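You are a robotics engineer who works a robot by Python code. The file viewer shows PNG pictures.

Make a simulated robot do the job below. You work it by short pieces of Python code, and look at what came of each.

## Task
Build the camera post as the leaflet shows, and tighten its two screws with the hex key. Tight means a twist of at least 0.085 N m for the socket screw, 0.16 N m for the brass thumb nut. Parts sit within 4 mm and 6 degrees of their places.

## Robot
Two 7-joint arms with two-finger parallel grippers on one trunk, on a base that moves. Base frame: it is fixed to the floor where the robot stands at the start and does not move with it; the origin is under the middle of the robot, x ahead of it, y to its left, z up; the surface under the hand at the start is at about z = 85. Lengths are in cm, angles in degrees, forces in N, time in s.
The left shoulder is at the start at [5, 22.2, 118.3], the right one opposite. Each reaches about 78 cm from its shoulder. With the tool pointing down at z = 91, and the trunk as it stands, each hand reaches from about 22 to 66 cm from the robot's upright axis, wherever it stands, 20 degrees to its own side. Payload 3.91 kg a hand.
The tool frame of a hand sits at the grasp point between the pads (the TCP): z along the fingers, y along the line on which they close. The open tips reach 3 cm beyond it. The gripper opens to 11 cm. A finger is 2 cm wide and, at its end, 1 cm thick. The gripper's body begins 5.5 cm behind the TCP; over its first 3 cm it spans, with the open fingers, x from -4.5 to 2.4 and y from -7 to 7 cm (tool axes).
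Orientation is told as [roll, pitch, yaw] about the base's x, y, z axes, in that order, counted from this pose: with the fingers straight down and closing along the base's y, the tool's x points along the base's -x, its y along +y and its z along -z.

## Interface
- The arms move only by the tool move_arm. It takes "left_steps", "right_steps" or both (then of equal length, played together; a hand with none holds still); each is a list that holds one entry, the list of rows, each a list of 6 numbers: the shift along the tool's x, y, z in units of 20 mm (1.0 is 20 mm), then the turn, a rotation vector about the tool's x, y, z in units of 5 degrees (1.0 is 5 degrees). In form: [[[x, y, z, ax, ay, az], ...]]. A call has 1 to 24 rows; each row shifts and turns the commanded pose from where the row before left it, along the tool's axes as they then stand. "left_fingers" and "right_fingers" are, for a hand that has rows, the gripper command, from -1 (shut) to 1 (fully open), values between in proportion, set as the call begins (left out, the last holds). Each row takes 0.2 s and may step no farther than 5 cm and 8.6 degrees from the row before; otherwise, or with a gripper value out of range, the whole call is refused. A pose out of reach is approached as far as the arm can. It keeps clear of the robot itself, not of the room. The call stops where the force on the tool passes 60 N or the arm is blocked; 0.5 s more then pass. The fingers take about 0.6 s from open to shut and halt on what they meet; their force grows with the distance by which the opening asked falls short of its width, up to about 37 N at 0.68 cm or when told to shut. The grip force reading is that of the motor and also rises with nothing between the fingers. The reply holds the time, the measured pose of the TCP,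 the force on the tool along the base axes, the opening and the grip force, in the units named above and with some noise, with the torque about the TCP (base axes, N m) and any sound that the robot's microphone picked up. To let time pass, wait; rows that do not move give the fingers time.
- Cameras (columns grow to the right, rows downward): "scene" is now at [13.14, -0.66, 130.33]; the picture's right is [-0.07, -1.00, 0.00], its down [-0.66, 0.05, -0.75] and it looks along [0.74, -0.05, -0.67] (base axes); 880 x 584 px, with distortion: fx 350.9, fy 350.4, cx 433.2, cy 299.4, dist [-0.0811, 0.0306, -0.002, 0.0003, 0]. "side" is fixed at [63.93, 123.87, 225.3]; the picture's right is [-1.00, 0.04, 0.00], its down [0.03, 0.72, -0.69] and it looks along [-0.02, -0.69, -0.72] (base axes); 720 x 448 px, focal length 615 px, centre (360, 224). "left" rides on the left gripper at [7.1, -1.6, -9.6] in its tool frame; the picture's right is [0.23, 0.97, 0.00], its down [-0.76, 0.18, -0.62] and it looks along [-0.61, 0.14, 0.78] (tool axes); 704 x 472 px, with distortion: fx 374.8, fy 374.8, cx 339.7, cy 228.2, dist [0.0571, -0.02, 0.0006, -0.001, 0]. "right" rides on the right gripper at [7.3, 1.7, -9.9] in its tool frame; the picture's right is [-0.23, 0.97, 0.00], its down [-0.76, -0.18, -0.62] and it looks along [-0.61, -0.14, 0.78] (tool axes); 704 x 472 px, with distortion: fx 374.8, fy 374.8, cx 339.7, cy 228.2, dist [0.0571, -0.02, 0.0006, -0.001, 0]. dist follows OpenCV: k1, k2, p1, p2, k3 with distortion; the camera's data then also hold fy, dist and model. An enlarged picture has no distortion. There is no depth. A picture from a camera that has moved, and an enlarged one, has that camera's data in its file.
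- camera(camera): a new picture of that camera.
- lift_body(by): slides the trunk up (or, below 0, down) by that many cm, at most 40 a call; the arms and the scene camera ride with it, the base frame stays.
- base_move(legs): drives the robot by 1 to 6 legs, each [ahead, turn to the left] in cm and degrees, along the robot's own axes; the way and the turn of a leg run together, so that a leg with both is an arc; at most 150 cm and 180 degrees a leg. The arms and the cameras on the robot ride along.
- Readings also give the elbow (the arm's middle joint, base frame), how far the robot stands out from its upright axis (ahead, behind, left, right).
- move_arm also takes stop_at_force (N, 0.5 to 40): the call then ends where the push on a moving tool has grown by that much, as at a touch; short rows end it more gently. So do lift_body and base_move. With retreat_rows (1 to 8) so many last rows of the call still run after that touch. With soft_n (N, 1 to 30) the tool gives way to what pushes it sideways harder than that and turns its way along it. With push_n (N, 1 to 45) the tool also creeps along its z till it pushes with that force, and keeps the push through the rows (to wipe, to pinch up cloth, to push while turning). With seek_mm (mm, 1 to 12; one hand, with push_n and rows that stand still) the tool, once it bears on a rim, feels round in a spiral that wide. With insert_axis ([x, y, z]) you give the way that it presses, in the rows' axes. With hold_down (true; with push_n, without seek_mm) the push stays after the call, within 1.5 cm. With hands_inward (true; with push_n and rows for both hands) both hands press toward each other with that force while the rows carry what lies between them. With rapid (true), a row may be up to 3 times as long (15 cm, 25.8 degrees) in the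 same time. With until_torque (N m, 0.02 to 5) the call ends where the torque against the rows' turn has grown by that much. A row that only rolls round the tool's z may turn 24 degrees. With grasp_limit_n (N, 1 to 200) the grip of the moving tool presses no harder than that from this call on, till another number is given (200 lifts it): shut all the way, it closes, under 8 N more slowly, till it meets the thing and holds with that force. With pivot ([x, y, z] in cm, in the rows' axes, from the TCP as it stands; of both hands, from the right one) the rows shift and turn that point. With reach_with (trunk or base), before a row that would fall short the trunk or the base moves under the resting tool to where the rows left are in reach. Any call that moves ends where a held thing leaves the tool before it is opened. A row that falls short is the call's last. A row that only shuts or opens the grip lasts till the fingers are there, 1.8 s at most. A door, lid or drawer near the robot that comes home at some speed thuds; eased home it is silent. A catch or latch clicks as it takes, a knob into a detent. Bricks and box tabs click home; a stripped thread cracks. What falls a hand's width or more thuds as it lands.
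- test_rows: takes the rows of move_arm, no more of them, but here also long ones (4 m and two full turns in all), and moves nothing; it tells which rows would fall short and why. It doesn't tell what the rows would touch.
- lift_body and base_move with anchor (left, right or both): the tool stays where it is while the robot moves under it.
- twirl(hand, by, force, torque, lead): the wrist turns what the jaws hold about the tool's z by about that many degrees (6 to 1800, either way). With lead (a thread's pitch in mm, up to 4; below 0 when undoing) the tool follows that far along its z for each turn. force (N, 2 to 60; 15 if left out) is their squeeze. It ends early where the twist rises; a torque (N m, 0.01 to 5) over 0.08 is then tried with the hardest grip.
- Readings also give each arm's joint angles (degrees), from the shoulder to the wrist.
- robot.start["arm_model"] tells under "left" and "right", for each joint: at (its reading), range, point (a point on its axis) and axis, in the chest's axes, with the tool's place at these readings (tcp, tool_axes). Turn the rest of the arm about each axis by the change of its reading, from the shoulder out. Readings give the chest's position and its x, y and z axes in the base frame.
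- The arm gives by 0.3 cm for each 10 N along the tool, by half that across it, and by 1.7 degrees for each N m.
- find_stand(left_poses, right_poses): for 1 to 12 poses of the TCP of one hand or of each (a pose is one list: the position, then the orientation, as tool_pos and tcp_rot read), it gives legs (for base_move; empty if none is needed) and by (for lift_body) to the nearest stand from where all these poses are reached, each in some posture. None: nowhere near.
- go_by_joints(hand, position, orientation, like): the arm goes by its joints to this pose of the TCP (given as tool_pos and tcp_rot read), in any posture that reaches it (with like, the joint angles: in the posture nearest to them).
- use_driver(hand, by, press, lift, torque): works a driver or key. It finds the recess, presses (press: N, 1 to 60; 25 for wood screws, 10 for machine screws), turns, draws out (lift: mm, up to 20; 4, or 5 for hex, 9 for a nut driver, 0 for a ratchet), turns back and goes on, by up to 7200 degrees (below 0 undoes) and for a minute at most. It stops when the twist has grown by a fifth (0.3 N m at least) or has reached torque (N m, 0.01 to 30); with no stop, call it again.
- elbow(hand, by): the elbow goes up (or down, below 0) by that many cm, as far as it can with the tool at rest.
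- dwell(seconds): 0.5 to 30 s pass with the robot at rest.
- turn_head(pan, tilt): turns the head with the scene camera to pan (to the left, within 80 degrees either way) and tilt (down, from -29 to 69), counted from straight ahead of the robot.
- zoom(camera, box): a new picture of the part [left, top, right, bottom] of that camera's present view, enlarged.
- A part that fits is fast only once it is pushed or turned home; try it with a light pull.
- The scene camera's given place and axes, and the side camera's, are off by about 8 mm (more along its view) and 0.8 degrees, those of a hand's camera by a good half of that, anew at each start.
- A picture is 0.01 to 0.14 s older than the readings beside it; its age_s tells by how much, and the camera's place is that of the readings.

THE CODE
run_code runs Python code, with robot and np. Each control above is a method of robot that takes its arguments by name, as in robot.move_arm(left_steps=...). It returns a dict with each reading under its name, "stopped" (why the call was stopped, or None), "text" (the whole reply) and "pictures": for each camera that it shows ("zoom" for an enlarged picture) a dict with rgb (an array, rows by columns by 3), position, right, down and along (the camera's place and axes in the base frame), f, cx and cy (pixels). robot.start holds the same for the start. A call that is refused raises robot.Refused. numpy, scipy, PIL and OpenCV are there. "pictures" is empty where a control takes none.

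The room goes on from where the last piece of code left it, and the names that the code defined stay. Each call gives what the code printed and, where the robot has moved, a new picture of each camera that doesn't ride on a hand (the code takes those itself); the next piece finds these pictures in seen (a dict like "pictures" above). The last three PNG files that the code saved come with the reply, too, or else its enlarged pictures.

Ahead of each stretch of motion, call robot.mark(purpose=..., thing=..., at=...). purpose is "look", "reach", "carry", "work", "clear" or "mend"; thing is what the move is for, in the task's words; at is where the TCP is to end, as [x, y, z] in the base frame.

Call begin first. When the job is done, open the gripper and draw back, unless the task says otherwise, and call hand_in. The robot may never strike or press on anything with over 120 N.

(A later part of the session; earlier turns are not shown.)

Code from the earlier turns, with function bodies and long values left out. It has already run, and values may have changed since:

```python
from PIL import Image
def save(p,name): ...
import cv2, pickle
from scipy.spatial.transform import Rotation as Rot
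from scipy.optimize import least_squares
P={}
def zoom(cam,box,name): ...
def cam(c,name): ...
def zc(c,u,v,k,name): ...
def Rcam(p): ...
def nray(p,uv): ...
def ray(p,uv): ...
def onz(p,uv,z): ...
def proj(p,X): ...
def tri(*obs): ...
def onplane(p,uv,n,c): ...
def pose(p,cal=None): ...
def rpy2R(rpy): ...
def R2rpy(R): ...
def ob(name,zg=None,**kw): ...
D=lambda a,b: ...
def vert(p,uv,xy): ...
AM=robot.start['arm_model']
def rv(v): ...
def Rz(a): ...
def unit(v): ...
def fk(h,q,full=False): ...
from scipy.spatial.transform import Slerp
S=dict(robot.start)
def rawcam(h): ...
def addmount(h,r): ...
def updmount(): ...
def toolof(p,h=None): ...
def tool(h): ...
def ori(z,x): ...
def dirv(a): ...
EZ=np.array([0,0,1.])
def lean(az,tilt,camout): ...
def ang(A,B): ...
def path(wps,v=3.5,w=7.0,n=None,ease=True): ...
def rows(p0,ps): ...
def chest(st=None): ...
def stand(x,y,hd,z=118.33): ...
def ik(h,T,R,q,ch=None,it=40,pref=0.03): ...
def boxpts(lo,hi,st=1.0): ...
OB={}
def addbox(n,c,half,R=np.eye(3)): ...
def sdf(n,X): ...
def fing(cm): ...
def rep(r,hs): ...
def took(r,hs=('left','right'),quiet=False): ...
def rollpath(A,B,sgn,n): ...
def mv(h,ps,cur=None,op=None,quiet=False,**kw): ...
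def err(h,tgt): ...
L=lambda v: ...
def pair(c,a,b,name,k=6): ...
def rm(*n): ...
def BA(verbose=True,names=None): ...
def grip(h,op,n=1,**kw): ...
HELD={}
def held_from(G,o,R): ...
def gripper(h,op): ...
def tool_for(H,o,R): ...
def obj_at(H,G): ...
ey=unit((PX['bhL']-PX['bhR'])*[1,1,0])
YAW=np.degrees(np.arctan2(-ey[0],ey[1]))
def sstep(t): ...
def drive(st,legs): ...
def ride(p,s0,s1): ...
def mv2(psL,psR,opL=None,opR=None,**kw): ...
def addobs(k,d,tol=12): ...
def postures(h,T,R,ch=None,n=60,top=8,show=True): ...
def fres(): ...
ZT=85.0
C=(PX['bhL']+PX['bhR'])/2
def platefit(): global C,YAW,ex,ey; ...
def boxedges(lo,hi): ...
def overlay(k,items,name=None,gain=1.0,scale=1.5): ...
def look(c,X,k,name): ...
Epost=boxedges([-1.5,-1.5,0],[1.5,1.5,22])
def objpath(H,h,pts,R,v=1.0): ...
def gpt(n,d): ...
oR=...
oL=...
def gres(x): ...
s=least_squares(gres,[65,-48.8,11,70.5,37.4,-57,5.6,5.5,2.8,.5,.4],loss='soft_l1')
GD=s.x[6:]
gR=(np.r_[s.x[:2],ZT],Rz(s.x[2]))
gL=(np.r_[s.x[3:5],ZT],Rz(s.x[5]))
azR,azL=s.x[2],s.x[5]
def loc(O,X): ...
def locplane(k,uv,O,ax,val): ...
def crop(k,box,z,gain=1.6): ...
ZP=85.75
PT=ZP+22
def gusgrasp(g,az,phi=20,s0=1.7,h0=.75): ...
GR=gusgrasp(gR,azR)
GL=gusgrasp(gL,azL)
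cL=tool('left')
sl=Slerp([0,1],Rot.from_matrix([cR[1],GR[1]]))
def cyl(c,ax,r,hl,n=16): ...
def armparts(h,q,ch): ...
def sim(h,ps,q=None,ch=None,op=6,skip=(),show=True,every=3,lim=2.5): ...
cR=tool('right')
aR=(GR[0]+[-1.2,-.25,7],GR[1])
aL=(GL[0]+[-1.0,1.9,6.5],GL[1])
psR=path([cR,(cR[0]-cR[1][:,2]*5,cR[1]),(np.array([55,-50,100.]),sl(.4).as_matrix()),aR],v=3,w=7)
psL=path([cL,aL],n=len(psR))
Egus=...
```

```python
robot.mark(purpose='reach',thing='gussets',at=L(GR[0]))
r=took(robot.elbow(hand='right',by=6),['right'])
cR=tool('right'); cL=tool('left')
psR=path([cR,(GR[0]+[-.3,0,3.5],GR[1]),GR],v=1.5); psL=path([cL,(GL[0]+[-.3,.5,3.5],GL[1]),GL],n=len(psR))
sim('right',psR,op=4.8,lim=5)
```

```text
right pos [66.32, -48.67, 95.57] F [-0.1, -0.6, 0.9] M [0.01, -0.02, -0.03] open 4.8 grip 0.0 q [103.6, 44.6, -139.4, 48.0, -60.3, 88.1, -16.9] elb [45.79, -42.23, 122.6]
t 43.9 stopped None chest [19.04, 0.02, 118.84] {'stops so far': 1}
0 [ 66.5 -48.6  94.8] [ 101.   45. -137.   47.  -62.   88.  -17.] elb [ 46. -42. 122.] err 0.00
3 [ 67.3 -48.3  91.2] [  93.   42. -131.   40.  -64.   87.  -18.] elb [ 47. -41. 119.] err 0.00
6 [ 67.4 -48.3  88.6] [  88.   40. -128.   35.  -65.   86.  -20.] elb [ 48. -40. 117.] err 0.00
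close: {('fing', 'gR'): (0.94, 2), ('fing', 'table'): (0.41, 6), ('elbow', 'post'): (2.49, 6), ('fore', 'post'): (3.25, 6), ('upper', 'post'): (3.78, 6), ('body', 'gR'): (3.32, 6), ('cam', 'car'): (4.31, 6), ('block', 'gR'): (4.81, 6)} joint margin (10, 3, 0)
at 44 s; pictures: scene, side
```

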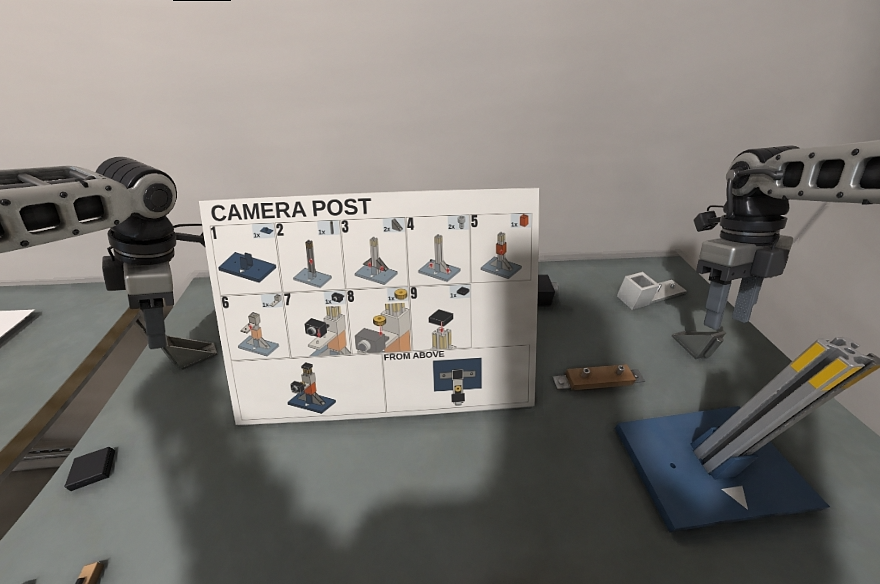

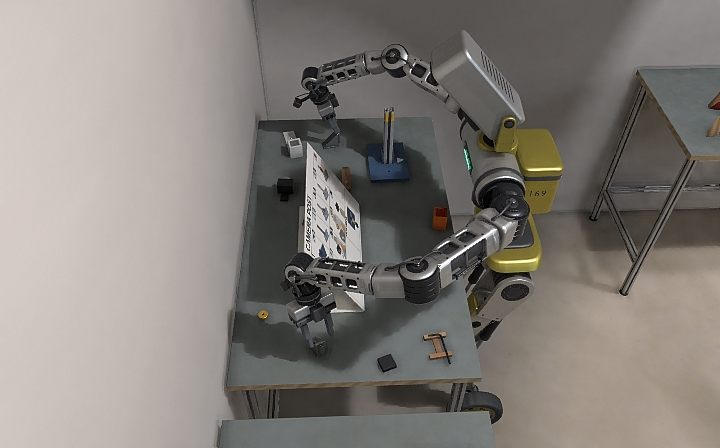

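```python
def clear_now(h,n):
    parts,_=armparts(h,np.array(S[h+'_joint angles']),chest()); return min((sdf(n,X)-r).min() for X,r in parts.values())
r=mv2(psL[:4],psR[:4]); print(clear_now('right','post'),clear_now('left','leaf'))
if not r['stopped'] and clear_now('right','post')>3.3:
    cR=tool('right'); cL=tool('left')
    r=mv2(path([cL,GL],n=4),path([cR,GR],n=4)); print(clear_now('right','post'),clear_now('left','leaf'),err('right',GR),err('left',GL))
    if not r['stopped']:
        r=took(robot.move_arm(left_steps=[[[0]*6]*2],right_steps=[[[0]*6]*2],left_fingers=-1,right_fingers=-1))
        GpR,GpL=tool('right'),tool('left'); cam('right','r11'); cam('left','l11')
        overlay('r11',[(gR,Egus,(0,255,0))],gain=1.5); overlay('l11',[(gL,Egus,(0,255,0))],gain=1.5)
```

```text
left pos [71.7, 35.8, 91.35] F [-0.4, 1.3, 0.5] M [0.01, 0.03, -0.01] open 5.02 grip 0.1 q [87.2, 37.6, -105.5, 60.3, 85.1, -90.4, 145.8] elb [48.71, 38.75, 117.22]
right pos [67.31, -48.32, 91.27] F [1.1, 0.3, -0.4] M [0.02, -0.01, -0.02] open 4.8 grip 0.1 q [93.6, 42.2, -130.9, 40.5, -63.9, 87.3, -18.1] elb [47.19, -40.97, 118.66]
t 45.0 stopped None chest [19.08, 0.02, 118.59] {"left joints allow a turn about the tool's z of": [310.0, -20.0], "right joints allow a turn about the tool's z of": [190.0, -150.0], 'stops so far': 1}
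4.643237996630444 1.4496532733979635
left pos [71.62, 35.27, 88.61] F [0.3, -0.5, -0.1] M [0.02, 0.03, -0.02] open 5.02 grip 0.0 q [83.8, 35.9, -105.6, 58.0, 84.6, -87.2, 145.4] elb [49.08, 37.77, 115.6]
right pos [67.53, -48.32, 88.41] F [-0.6, -0.7, 1.0] M [-0.01, 0.04, 0.02] open 4.8 grip 0.1 q [85.8, 41.3, -121.0, 35.7, -70.3, 86.9, -19.2] elb [47.35, -40.34, 116.08]
t 46.3 stopped None chest [18.9, -0.03, 119.01] {"left joints allow a turn about the tool's z of": [310.0, -20.0], "right joints allow a turn about the tool's z of": [190.0, -150.0], 'stops so far': 1}
2.2875643710307685 1.4544145383908604 (array([ 0.02, -0.02,  0.11]), array([ 0.03, -0.13,  0.24])) (array([0.  , 0.06, 0.08]), array([-0.45,  0.1 , -0.25]))
left pos [71.61, 35.29, 88.65] F [0.2, -0.5, 0.7] M [0.02, 0.0, 0.0] open 2.71 grip 37.4 q [83.8, 36.0, -105.5, 58.1, 84.6, -87.2, 145.4] elb [48.92, 38.31, 115.44]
right pos [67.56, -48.29, 88.44] F [0.3, 1.1, -0.1] M [0.01, 0.03, -0.01] open 2.72 grip 36.6 q [85.9, 41.2, -121.1, 35.7, -70.3, 86.9, -19.1] elb [47.25, -40.67, 116.05]
t 47.3 stopped None chest [18.89, -0.03, 119.0] {'left_mean force': [0.07, -0.1, 0.25], 'right_mean force': [-0.09, 0.05, 0.23], "left joints allow a turn about the tool's z of": [310.0, -20.0], "right joints allow a turn about the tool's z of": [190.0, -150.0], 'stops so far': 1}
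at 47 s; pictures: scene, side, r11_o.png, l11_o.png
```

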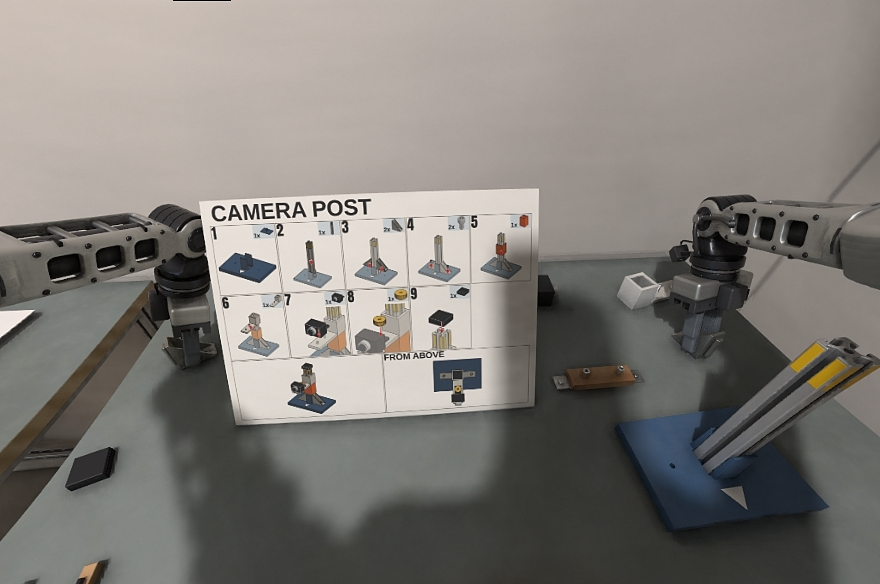

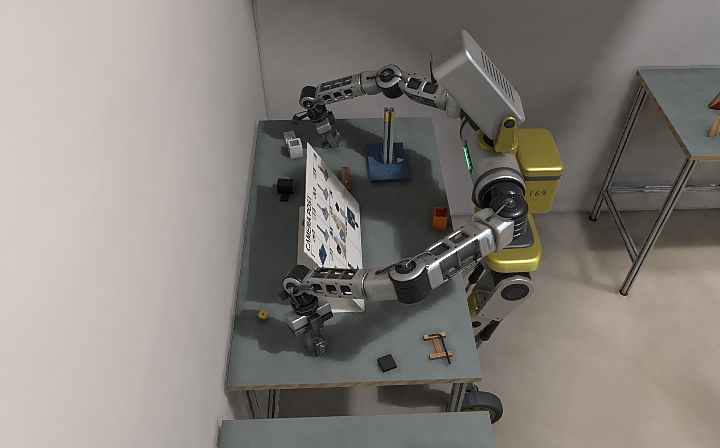

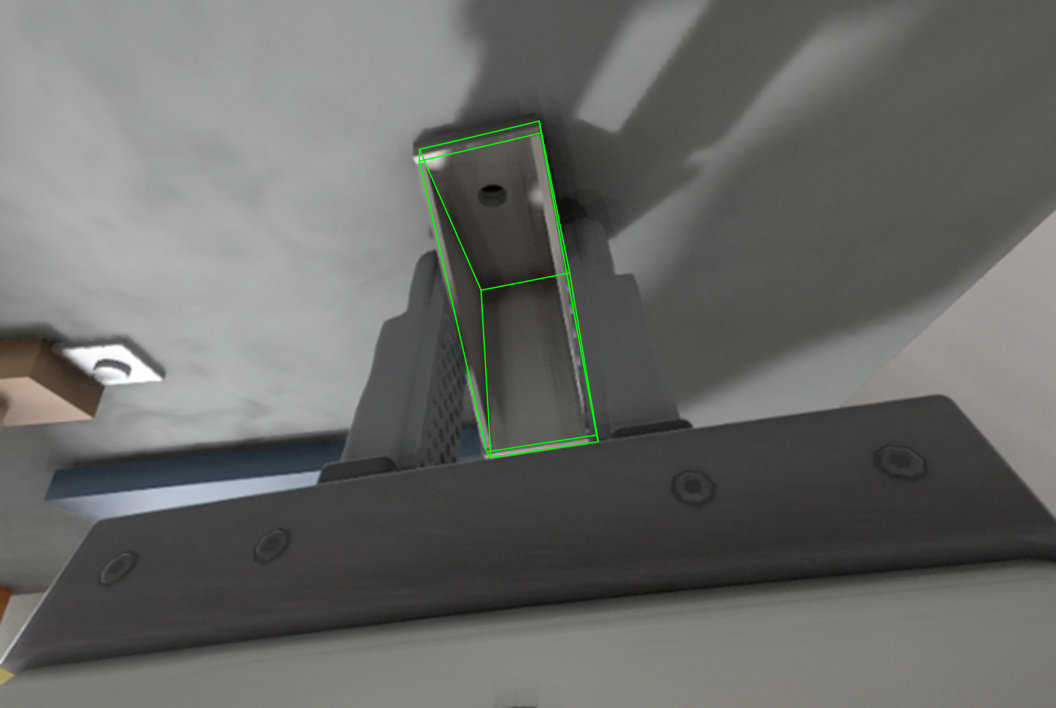

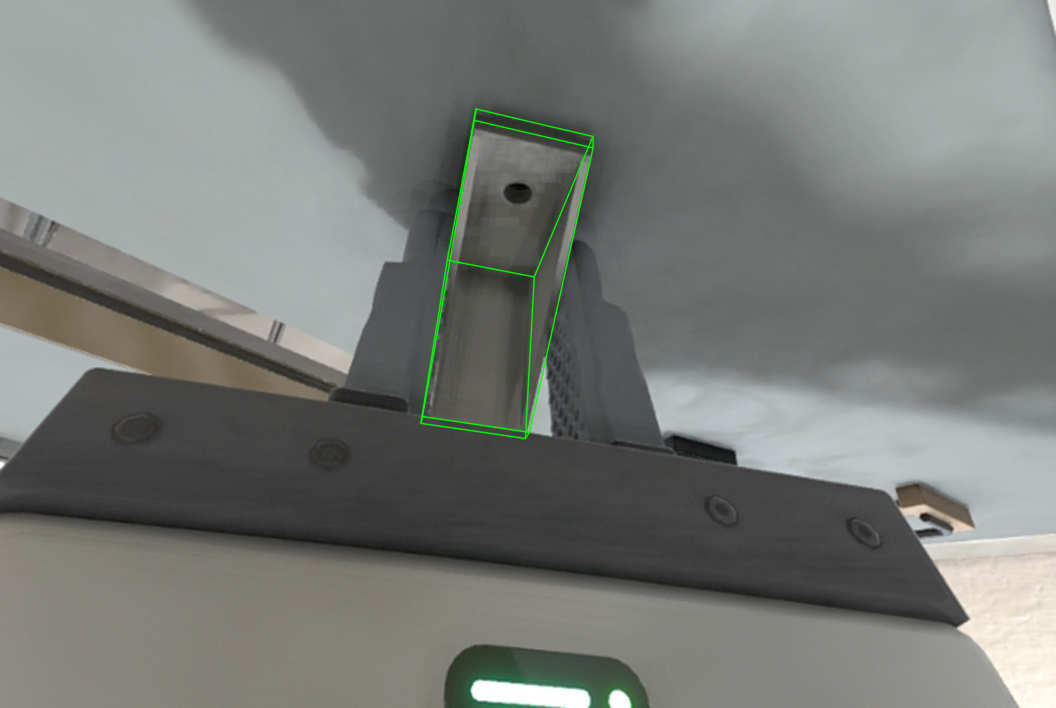

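```python
def gsave(k,gain=1.6,scale=1.0):
    im=np.clip(255*(P[k]['rgb']/255.)**(1/gain),0,255).astype(np.uint8); Image.fromarray(im).save(k+'.png')
zc('right',322,118,6,'r11z'); zc('left',350,112,6,'l11z'); gsave('r11z'); gsave('l11z')
```

```text
at 47 s; pictures: r11z.png, l11z.png
```

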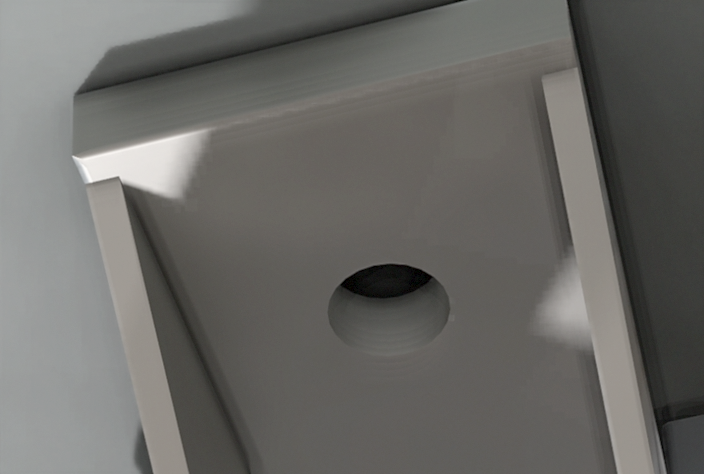

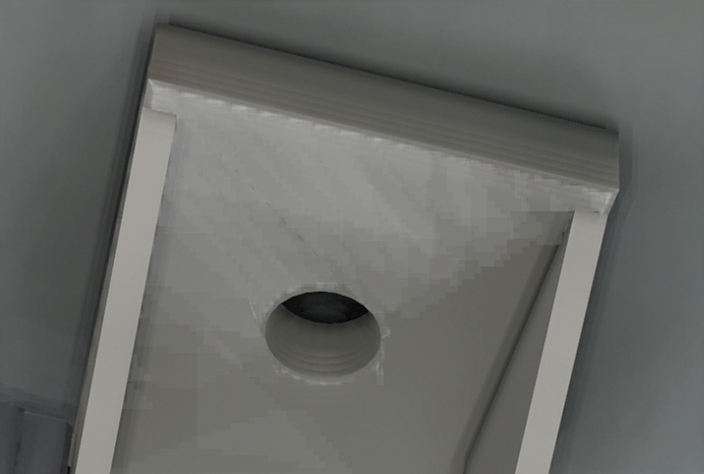

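```python
for k,g,pts in(('r11z',gR,[((73,156),.4),((574,42),.4),((74,95),0),((389,310),.4),((328,312),.4),((450,307),.4),((121,178),.42),((542,76),.42)]),('l11z',gL,[((147,78),.4),((620,190),.4),((156,23),0),((619,130),0),((323,334),.4),((265,330),.4),((381,338),.4)])):
    print(k,np.array([locplane(k,uv,g,2,z) for uv,z in pts]))
print(held_from(GpR,*gR)); print(held_from(GpL,*gL))
```

```text
r11z [[ 5.631  1.483  0.4  ]
 [ 5.613 -1.384  0.4  ]
 [ 5.723  1.449  0.   ]
 [ 4.016  0.047  0.4  ]
 [ 4.105  0.41   0.4  ]
 [ 3.934 -0.319  0.4  ]
 [ 5.428  1.271  0.42 ]
 [ 5.459 -1.176  0.42 ]]
l11z [[ 5.281  1.366  0.4  ]
 [ 5.252 -1.487  0.4  ]
 [ 5.352  1.365  0.   ]
 [ 5.355 -1.449  0.   ]
 [ 3.66  -0.049  0.4  ]
 [ 3.59   0.318  0.4  ]
 [ 3.73  -0.416  0.4  ]]
(array([-1.357, -0.005,  4.435]), array([[ 0.941,  0.003, -0.339],
       [ 0.004, -1.   ,  0.001],
       [-0.339, -0.002, -0.941]]))
(array([-1.256,  0.026,  4.373]), array([[ 0.942, -0.005, -0.336],
       [-0.004, -1.   ,  0.005],
       [-0.336, -0.003, -0.942]]))
at 47 s; pictures: none, as the robot has not moved
```

```python
def sym(H): 
    o,R=H; o=o.copy(); o[1]=0; return o,ori(R[:,2]*[1,0,1],R[:,0]*[1,0,1])
HR=sym(held_from(GpR,gR[0]+gR[1]@[.12,0,0],gR[1])); HL=sym(held_from(GpL,gL[0]+gL[1]@[-.17,0,0],gL[1]))
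gp=np.vstack([boxpts([0,-1.4,0],[.45,1.4,5.5],.7),boxpts([0,-1.4,0],[5.6,1.4,.45],.7),boxpts([-.7,-.6,.2],[0,.6,4.8],.7)])
HELD['right']=gp@HR[1].T+HR[0]; HELD['left']=gp@HL[1].T+HL[0]; OB.pop('gR'); OB.pop('gL')
def gslot(side,z,gap=.03): return np.r_[C[:2]+side*ey[:2]*(1.5+gap),z],Rz(YAW+side*90)
TR=tool_for(HR,*gslot(-1,PT+.9)); TLf=tool_for(HL,*gslot(1,PT+.9)); print(TR[0],TLf[0])
stQ=np.array([19.0,0,0]); legsP=[[-4,0],[-2,-27]]; stP=drive(stQ,legsP); print(stP)
cR,cL=GpR,GpL
wR=[cR,(cR[0]+[0,0,4],cR[1]),(np.array([62,-49,105.]),Rz(-30)@cR[1]),(TR[0]+[3,-3,2],Rz(15)@TR[1]),TR]
preL=ride((TLf[0]+[-1,4,2],TLf[1]),stP,stQ); print(preL[0])
wL=[cL,(cL[0]+[-.5,.9,4],cL[1]),(np.array([65,41,100.]),Rz(-8)@cL[1]),(np.array([57,32,110.]),Rz(-55)@cL[1]),(np.array([57,10,114.]),Rz(-120)@cL[1]),preL]
psL=path(wL,v=3.3,w=7); psR=path(wR,n=len(psL)); print(len(psL))
qR=sim('right',psR,op=2.8,every=4); qR=sim('right',path([TR,(TR[0]-EZ*22.15,TR[1])]),qR,op=2.8)
qL=sim('left',psL,op=2.8,every=4)
for f in(.25,.5,.75,1):
    s=drive(stQ,[legsP[0],[legsP[1][0]*f,legsP[1][1]*f]]); sim('left',[ride(preL,stQ,s)],qL,stand(*s,118.8),op=2.8,show=False)
qL=sim('left',path([ride(preL,stQ,stP),TLf,(TLf[0]-EZ*22.15,TLf[1])]),qL,stand(*stP,118.8),op=2.8)
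```

```text
[ 47.991 -41.696 112.362] [ 47.706 -33.156 112.345]
[ 13.073   0.463 -27.   ]
[ 62.414 -11.121 114.345]
31
0 [ 67.5 -48.3  89.7] [  87.   42. -121.   36.  -70.   88.  -19.] elb [ 47. -41. 117.] err 0.00
4 [ 66.8 -48.4  96.6] [  97.   46. -122.   44.  -70.   95.  -10.] elb [ 46. -43. 121.] err 0.00
8 [ 63.6 -48.9 102.7] [ 109.   55. -124.   55.  -68.  102.    7.] elb [ 42. -46. 124.] err 0.00
12 [ 60.6 -48.9 106.8] [ 120.   62. -127.   63.  -66.  105.   23.] elb [ 38. -48. 126.] err 0.00
16 [ 57.7 -48.1 110.3] [ 131.   69. -131.   72.  -64.  108.   41.] elb [ 34. -49. 126.] err 0.00
20 [ 54.7 -46.8 113. ] [ 144.   76. -134.   81.  -62.  111.   61.] elb [ 30. -51. 125.] err 0.00
24 [ 51.7 -45.1 114.3] [ 156.   85. -135.   92.  -63.  114.   83.] elb [ 27. -52. 122.] err 0.00
26 [ 50.2 -44.1 114.2] [ 157.   90. -132.   97.  -65.  115.   94.] elb [ 26. -52. 120.] err 0.19
28 [ 48.8 -42.6 113.1] [ 143.   95. -116.  105.  -65.  114.  105.] elb [ 24. -52. 118.] err 0.00
30 [ 48.  -41.7 112.4] [ 137.   98. -110.  109.  -66.  112.  110.] elb [ 23. -52. 117.] err 0.00
close: {('fing', 'table'): (1.49, 0), ('held', 'table'): (0.94, 0), ('held', 'post'): (0.9, 30), ('fing', 'post'): (2.25, 30)} joint margin (0, 6, 25)
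0 [ 48.  -41.7 110.7] [ 135.   99. -111.  110.  -67.  110.  109.] elb [ 22. -52. 116.] err 0.00
3 [ 48.  -41.7 100.6] [ 129.  105. -122.  113.  -77.   95.  101.] elb [ 20. -51. 114.] err 0.00
6 [ 48.  -41.7  91.4] [ 120.  103. -134.  110.  -81.   76.   95.] elb [ 20. -52. 115.] err 0.00
7 [ 48.  -41.7  90.2] [ 117.  101. -134.  109.  -80.   73.   94.] elb [ 21. -52. 116.] err 0.00
close: {('fing', 'post'): (0.73, 1), ('held', 'post'): (-0.67, 7), ('body', 'post'): (2.3, 7), ('block', 'post'): (0.6, 7), ('held', 'upr'): (-0.67, 7), ('fing', 'upr'): (0.73, 5), ('fing', 'plate'): (0.55, 7), ('held', 'plate'): (0.0, 7), ('fing', 'table'): (2.05, 7), ('held', 'table'): (1.5, 7)} joint margin (5, 6, 0)
0 [71.7 35.7 90.4] [  86.   37. -105.   59.   85.  -89.  145.] elb [ 49.  39. 117.] err 0.00
4 [ 65.  41. 100.] [ 100.   58. -106.   86.   84.  -98.  140.] elb [ 41.  46. 121.] err 0.00
8 [ 58.9  36.9 106.9] [ 114.   67. -107.  112.   85. -104.  127.] elb [ 36.  49. 124.] err 0.00
12 [ 57.   29.7 110.8] [ 122.   63. -106.  123.   91. -102.  114.] elb [ 37.  48. 127.] err 0.00
16 [ 57.   20.4 113. ] [ 124.   51. -102.  125.   96.  -95.  102.] elb [ 41.  44. 130.] err 0.00
20 [ 57.   10.3 114. ] [121.  37. -96. 122.  98. -87.  86.] elb [ 45.  38. 132.] err 0.00
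24 [ 58.3   0.9 114.2] [116.  23. -92. 111.  98. -81.  63.] elb [ 49.  32. 131.] err 0.00
28 [ 61.4  -8.5 114.3] [110.   9. -88.  90. 100. -77.  29.] elb [ 52.  25. 129.] err 0.00
30 [ 62.4 -11.1 114.3] [108.   4. -87.  82. 101. -78.  19.] elb [ 52.  22. 128.] err 0.00
close: {('drum', 'leaf'): (1.55, 0), ('fing', 'table'): (2.22, 0), ('held', 'table'): (1.69, 0)} joint margin (11, 6, 8)
close: {} joint margin (27, 2, 0)
close: {} joint margin (27, 2, 0)
close: {} joint margin (27, 2, 0)
close: {} joint margin (27, 2, 0)
0 [ 47.1 -30.9 113.8] [108.   1. -88.  77. 101. -78.  16.] elb [ 52.   4. 128.] err 0.00
3 [ 47.7 -33.2 108.1] [102.  -3. -92.  73.  97. -72.  15.] elb [ 52.   2. 125.] err 0.00
6 [ 47.7 -33.2  98.8] [ 94.  -3. -99.  75.  90. -64.  17.] elb [ 52.   1. 120.] err 0.00
9 [ 47.7 -33.2  90.2] [  85.   -5. -105.   71.   84.  -56.   17.] elb [ 52.   1. 116.] err 0.00
close: {('fing', 'post'): (0.9, 3), ('held', 'post'): (-0.67, 9), ('block', 'post'): (0.74, 9), ('body', 'post'): (2.44, 6), ('fing', 'upr'): (0.9, 8), ('held', 'upr'): (-0.67, 9), ('fing', 'plate'): (0.53, 9), ('held', 'plate'): (0.0, 9), ('fing', 'table'): (2.03, 9), ('held', 'table'): (1.5, 9)} joint margin (18, 2, 9)
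at 47 s; pictures: none, as the robot has not moved
```

```python
print(S['trunk travel left (down, up)'])
qL=sim('left',[(GpL[0]+EZ*2,GpL[1])],ch=(chest()[0]+EZ*2,chest()[1]),op=2.8); qL=sim('left',[(GpL[0]+EZ*4,GpL[1])],ch=(chest()[0]+EZ*4,chest()[1]),op=2.8)
robot.mark(purpose='carry',thing='gussets',at=L(GpR[0]+EZ*4))
r=took(robot.lift_body(by=4))
cR,cL=tool('right'),tool('left')
wR=[cR,(np.array([62,-49,104.]),Rz(-30)@cR[1]),(TR[0]+[3,-3,1.3],Rz(15)@TR[1]),TR]
wL=[cL,(np.array([65,41,100.]),Rz(-8)@cL[1]),(np.array([57,32,110.]),Rz(-55)@GpL[1]),(np.array([57,10,114.]),Rz(-120)@GpL[1]),preL]
psL=path(wL,v=3.3,w=7); psR=path(wR,n=len(psL)); print(len(psL))
qR=sim('right',psR,op=2.8,every=4); qR=sim('right',path([TR,(TR[0]-EZ*22.15,TR[1])]),qR,op=2.8); qL=sim('left',psL,op=2.8,every=9)
print(robot.test_rows(left_steps=[rows(cL,psL[1::2]+[preL]*2)],right_steps=[rows(cR,psR[1::2]+[TR,(TR[0]-EZ*22.1,TR[1])])])['text'])
a=zc('right',322,118,6,'r12z'); b=zc('left',350,112,6,'l12z'); rm('r12z','l12z'); Image.fromarray(np.hstack([crop('r12z',(0,0,704,474),1),crop('l12z',(0,0,704,474),1)])).save('t1.png')
```

```text
[-42.8, 5.4]
0 [71.8 35.4 90.7] [  84.   36. -105.   57.   85.  -87.  145.] elb [ 49.  38. 118.] err 0.00
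close: {('fore', 'leaf'): (2.27, 0), ('drum', 'leaf'): (1.26, 0), ('held', 'table'): (1.99, 0)} joint margin (27, 7, 0)
0 [71.8 35.4 92.7] [  84.   36. -105.   57.   85.  -87.  145.] elb [ 49.  38. 120.] err 0.00
close: {('fore', 'leaf'): (2.24, 0), ('drum', 'leaf'): (0.98, 0)} joint margin (27, 7, 0)
left pos [71.85, 35.24, 92.68] F [-0.7, 0.4, -0.4] M [-0.01, 0.0, -0.01] open 2.71 grip 36.6 q [84.6, 36.2, -106.0, 58.4, 85.1, -87.5, 145.4] elb [48.88, 38.31, 119.58]
right pos [67.44, -48.27, 92.63] F [-0.5, 0.0, -1.0] M [0.0, 0.0, 0.01] open 2.72 grip 37.3 q [87.1, 41.6, -122.3, 36.8, -69.6, 87.0, -18.8] elb [47.09, -40.77, 120.19]
t 48.4 stopped None chest [19.02, -0.04, 122.4] {'stops so far': 1}
30
0 [ 67.2 -48.4  93.4] [  89.   43. -122.   39.  -70.   88.  -17.] elb [ 47. -41. 121.] err 0.00
4 [ 64.7 -48.9  99.3] [  99.   52. -123.   51.  -69.   94.   -1.] elb [ 44. -45. 124.] err 0.00
8 [ 62.1 -49.  103.9] [ 108.   60. -124.   60.  -68.   99.   14.] elb [ 40. -47. 126.] err 0.00
12 [ 59.4 -48.7 107.4] [ 117.   67. -125.   69.  -67.  102.   31.] elb [ 36. -49. 127.] err 0.00
16 [ 56.5 -47.7 110.6] [ 127.   75. -126.   78.  -66.  105.   49.] elb [ 32. -51. 127.] err 0.00
20 [ 53.7 -46.3 112.8] [ 137.   83. -127.   88.  -66.  108.   68.] elb [ 29. -52. 125.] err 0.00
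24 [ 50.8 -44.6 113.7] [ 142.   92. -123.   98.  -68.  111.   88.] elb [ 25. -52. 122.] err 0.00
28 [ 48.2 -42.  112.5] [ 138.  100. -116.  110.  -69.  109.  106.] elb [ 22. -52. 119.] err 0.00
29 [ 48.  -41.7 112.4] [ 137.  101. -114.  111.  -69.  108.  108.] elb [ 22. -52. 119.] err 0.00
close: {('held', 'post'): (0.9, 29), ('fing', 'post'): (2.25, 29)} joint margin (4, 6, 24)
0 [ 48.  -41.7 110.7] [ 135.  102. -116.  112.  -71.  106.  106.] elb [ 21. -52. 119.] err 0.00
3 [ 48.  -41.7 100.6] [ 128.  106. -128.  113.  -80.   90.   99.] elb [ 20. -51. 117.] err 0.00
6 [ 48.  -41.7  91.4] [ 115.   99. -137.  108.  -80.   68.   92.] elb [ 22. -52. 120.] err 0.00
7 [ 48.  -41.7  90.2] [ 111.   97. -137.  107.  -79.   64.   91.] elb [ 22. -52. 120.] err 0.00
close: {('fing', 'post'): (0.73, 1), ('held', 'post'): (-0.67, 7), ('body', 'post'): (2.3, 7), ('block', 'post'): (0.6, 7), ('held', 'upr'): (-0.67, 7), ('fing', 'upr'): (0.73, 5), ('fing', 'plate'): (0.55, 7), ('held', 'plate'): (0.0, 7), ('fing', 'table'): (2.05, 7), ('held', 'table'): (1.5, 7)} joint margin (9, 6, 0)
0 [70.8 36.7 93.8] [  86.   40. -106.   63.   85.  -88.  145.] elb [ 48.  40. 120.] err 0.00
9 [ 57.2  33.3 109.4] [ 113.   68. -106.  122.   84. -101.  123.] elb [ 36.  49. 127.] err 0.00
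18 [ 57.   12.7 113.9] [116.  40. -97. 126.  92. -88.  94.] elb [ 46.  40. 133.] err 0.00
27 [ 61.4  -8.5 114.3] [106.   9. -89.  93.  95. -76.  31.] elb [ 53.  25. 130.] err 0.00
29 [ 62.4 -11.1 114.3] [104.   4. -88.  85.  97. -76.  21.] elb [ 53.  23. 130.] err 0.00
close: {('drum', 'leaf'): (2.29, 0)} joint margin (14, 6, 8)
every row is in reach
at 48 s; pictures: scene, side, t1.png
```

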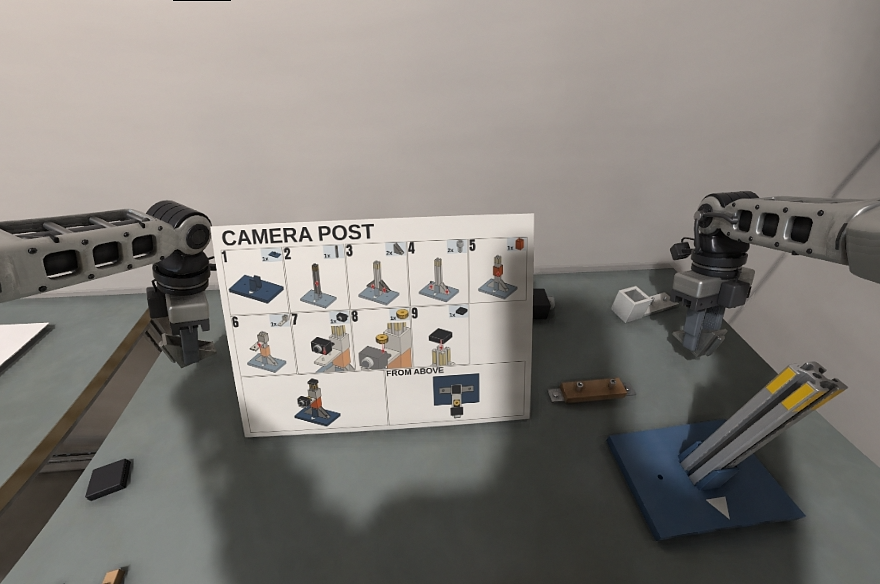

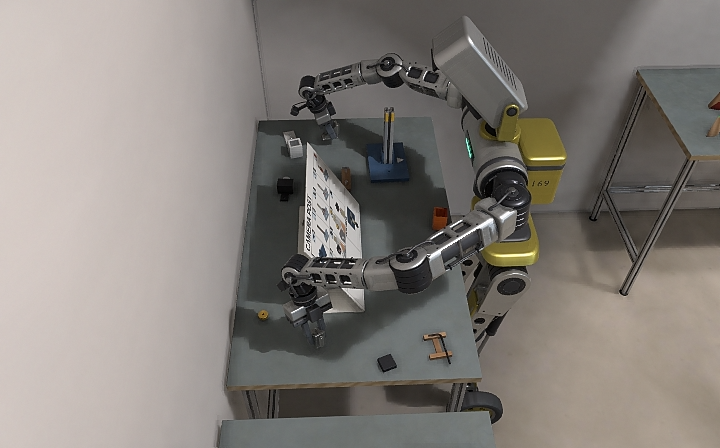

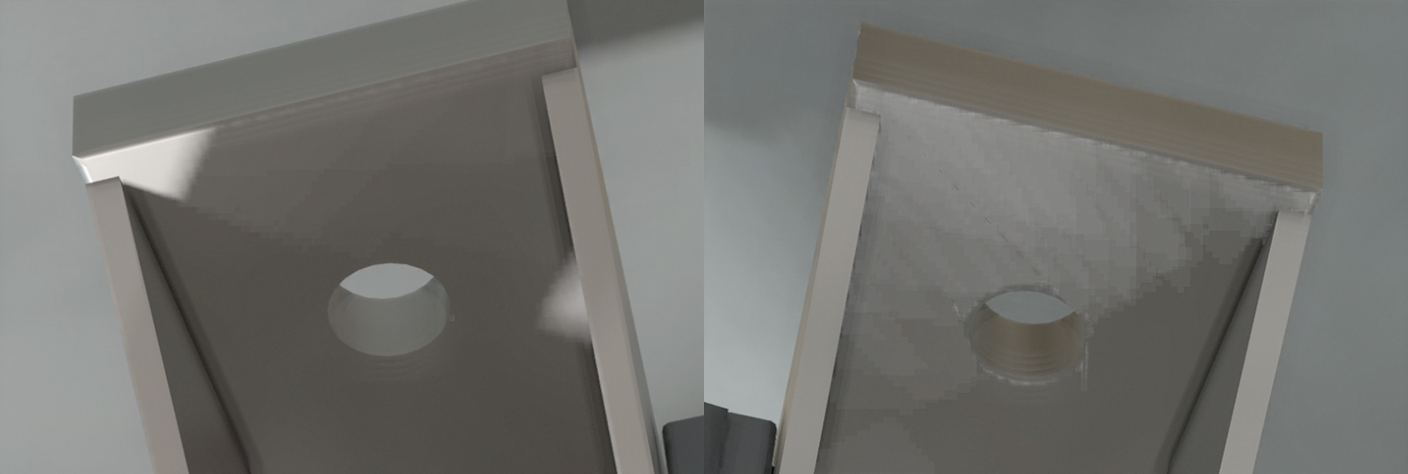

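```python
robot.mark(purpose='carry',thing='gussets',at=L(TR[0]))
r=mv2(psL,psR); print(err('right',TR),err('left',preL))
robot.mark(purpose='look',thing='post',at=L(TR[0]))
r=took(robot.turn_head(pan=-32,tilt=42),quiet=True)
Ekey=[(np.array([s_,y,z0]),np.array([s_,y,4.8])) for s_,y,z0 in[(-.3,.6,.7),(-.3,-.6,.7),(-.7,.3,.7),(-.7,-.3,.7)]]
O=obj_at(HR,tool('right')); Pp=(np.r_[C[:2],ZP],Rz(YAW)); print(loc(Pp,O[0]))
look('scene',np.r_[C[:2]-ey[:2]*1.5,PT+1.5],6,'s13'); look('side',np.r_[C[:2]-ey[:2]*1.5,PT+1.5],6,'d13'); cam('right','r13')
overlay('s13',[(O,Egus+Ekey,(0,255,0)),(Pp,Epost,(255,0,0))],gain=1.3); overlay('d13',[(O,Egus+Ekey,(0,255,0)),(Pp,Epost,(255,0,0))],gain=1.3,scale=2)
```

```text
left pos [62.43, -11.43, 114.32] F [0.4, 0.9, 0.4] M [0.01, -0.01, 0.0] open 2.71 grip 36.8 q [101.2, 3.5, -84.9, 83.8, 94.0, -78.5, 20.6] elb [53.05, 22.3, 128.55]
right pos [48.03, -41.44, 112.25] F [0.0, 0.0, -1.2] M [0.01, 0.04, 0.01] open 2.72 grip 37.3 q [132.7, 101.1, -111.6, 112.3, -69.2, 106.8, 108.1] elb [21.67, -51.52, 119.22]
t 55.2 stopped None chest [19.06, -0.02, 122.44] {"left joints allow a turn about the tool's z of": [190.0, -150.0], "right joints allow a turn about the tool's z of": [60.0, -280.0], 'stops so far': 1}
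(array([-0.06,  0.13, -0.19]), array([-0.21, -0.33, -0.34])) (array([ 0.08, -0.51, -0.  ]), array([-0.01,  0.26, -0.01]))
[-0.019 -1.429 22.715]
at 56 s; pictures: scene, side, r13.png, s13_o.png, d13_o.png
```

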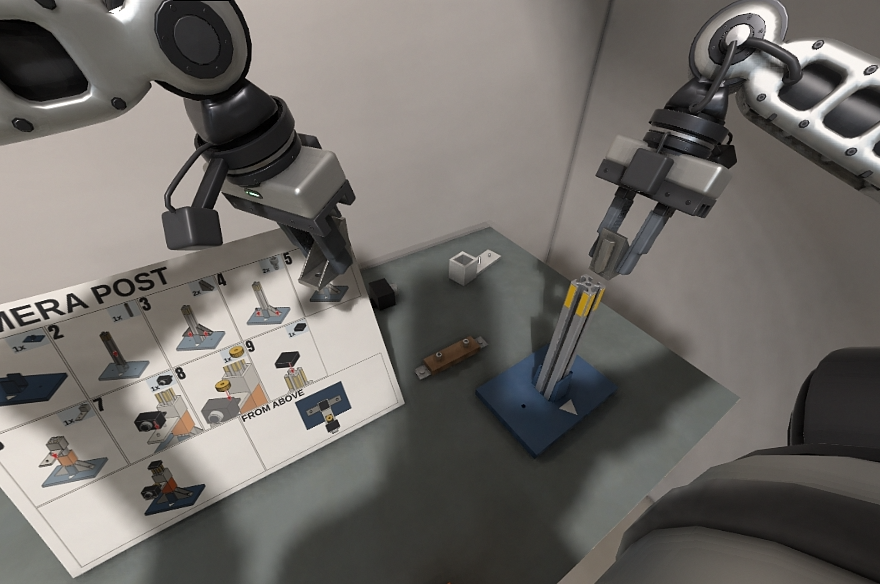

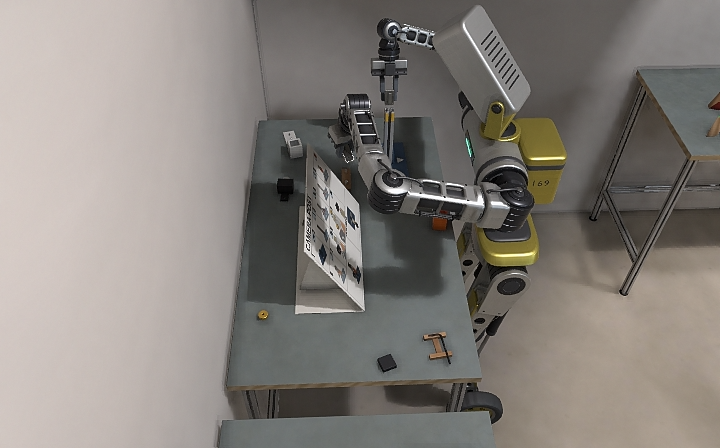

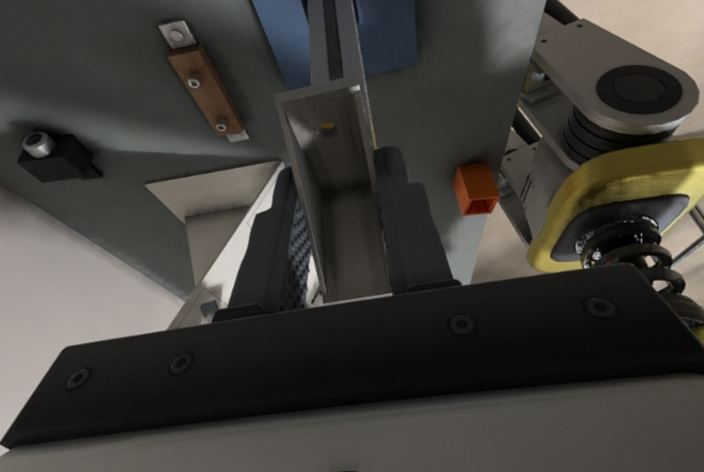

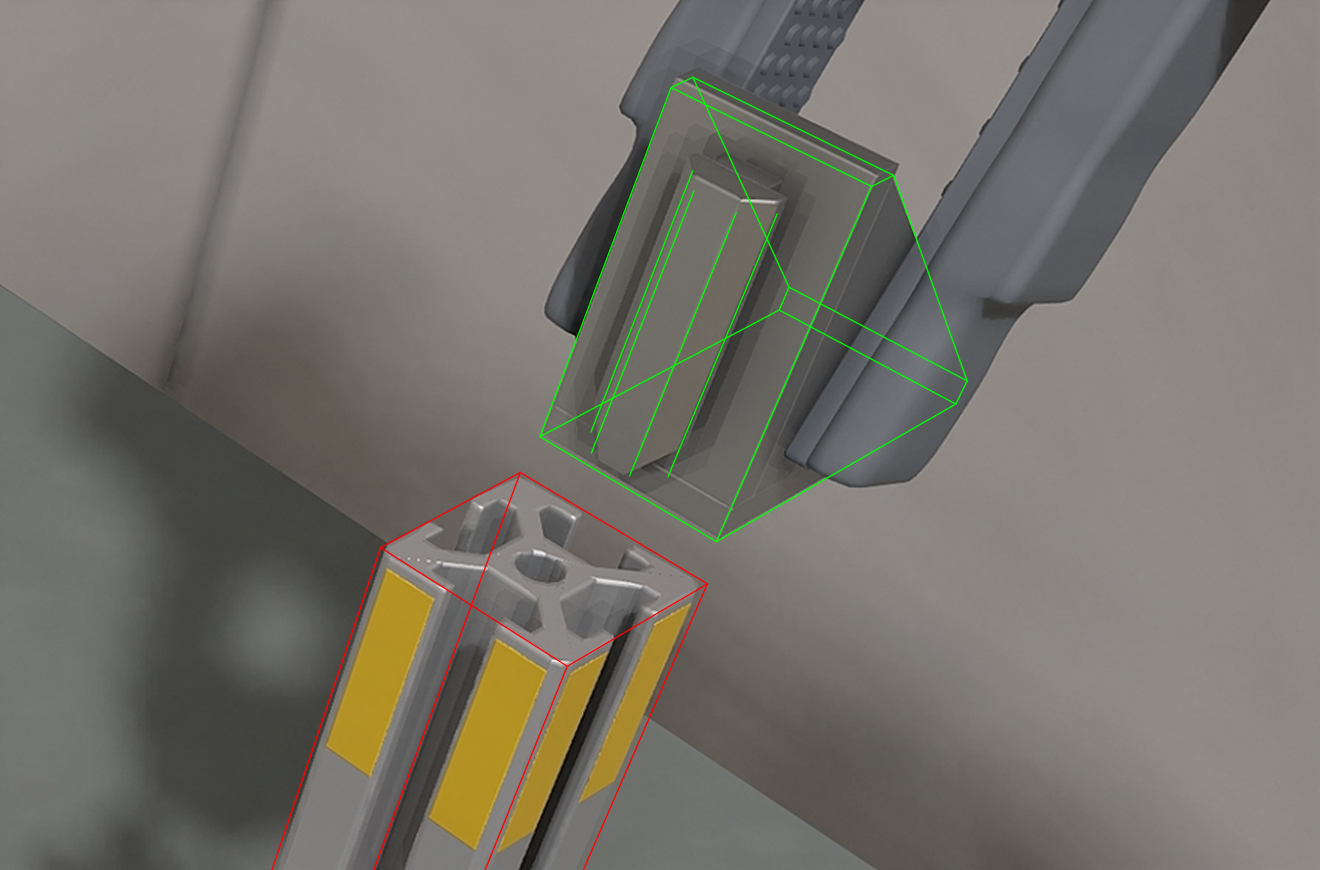

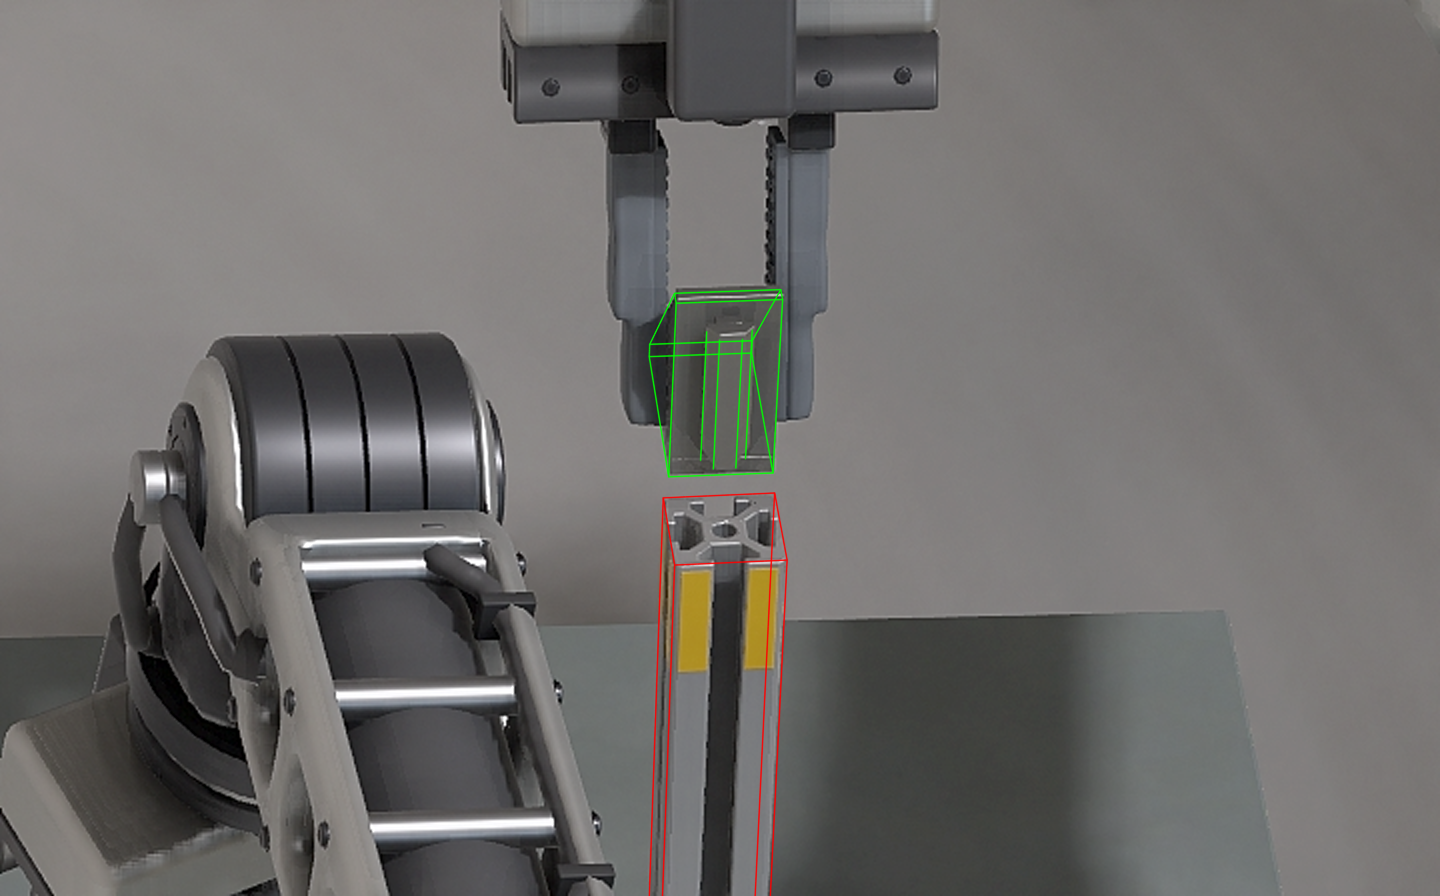

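```python
def feed(h,H,tgt,zs,v,force=3,quiet=False,**kw):
    cur=tool(h); w=[cur]+[tool_for(H,np.r_[tgt[0][:2],z],tgt[1]) for z in zs]
    r=mv(h,path(w,v=v,w=.6,ease=False),cur,stop_at_force=force,quiet=quiet,**kw); O=obj_at(H,tool(h))
    print('obj',loc((np.r_[tgt[0][:2],0],tgt[1]),O[0]),'rot',np.degrees(Rot.from_matrix(tgt[1].T@O[1]).as_rotvec()).round(2)); return r
robot.mark(purpose='carry',thing='right gusset',at=L(TR[0]-EZ*22.15))
tg=gslot(-1,0,.06)
r=feed('right',HR,tg,[PT+.3],.15,quiet=True)
r=feed('right',HR,tg,[PT-1.5],.12)
O=obj_at(HR,tool('right')); look('scene',np.r_[C[:2]-ey[:2]*1.5,PT+1],6,'s14'); overlay('s14',[(O,Egus,(0,255,0)),(Pp,Epost,(255,0,0))],gain=1.3)
```

```text
obj [ -0.03    0.12  108.004] rot [ 0.24 -0.2  -0.17]
right pos [47.97, -41.48, 110.03] F [0.5, 0.7, -0.6] M [-0.01, -0.01, 0.0] open 2.72 grip 36.9 q [130.3, 102.3, -113.2, 112.8, -70.9, 104.0, 105.7] elb [21.1, -51.65, 119.03]
t 60.9 stopped None chest [19.06, -0.03, 122.44] {"right joints allow a turn about the tool's z of": [60.0, -280.0], 'stops so far': 1}
obj [ -0.118  -0.089 106.354] rot [0.04 0.1  0.2 ]
at 61 s; pictures: scene, side, s14_o.png
```

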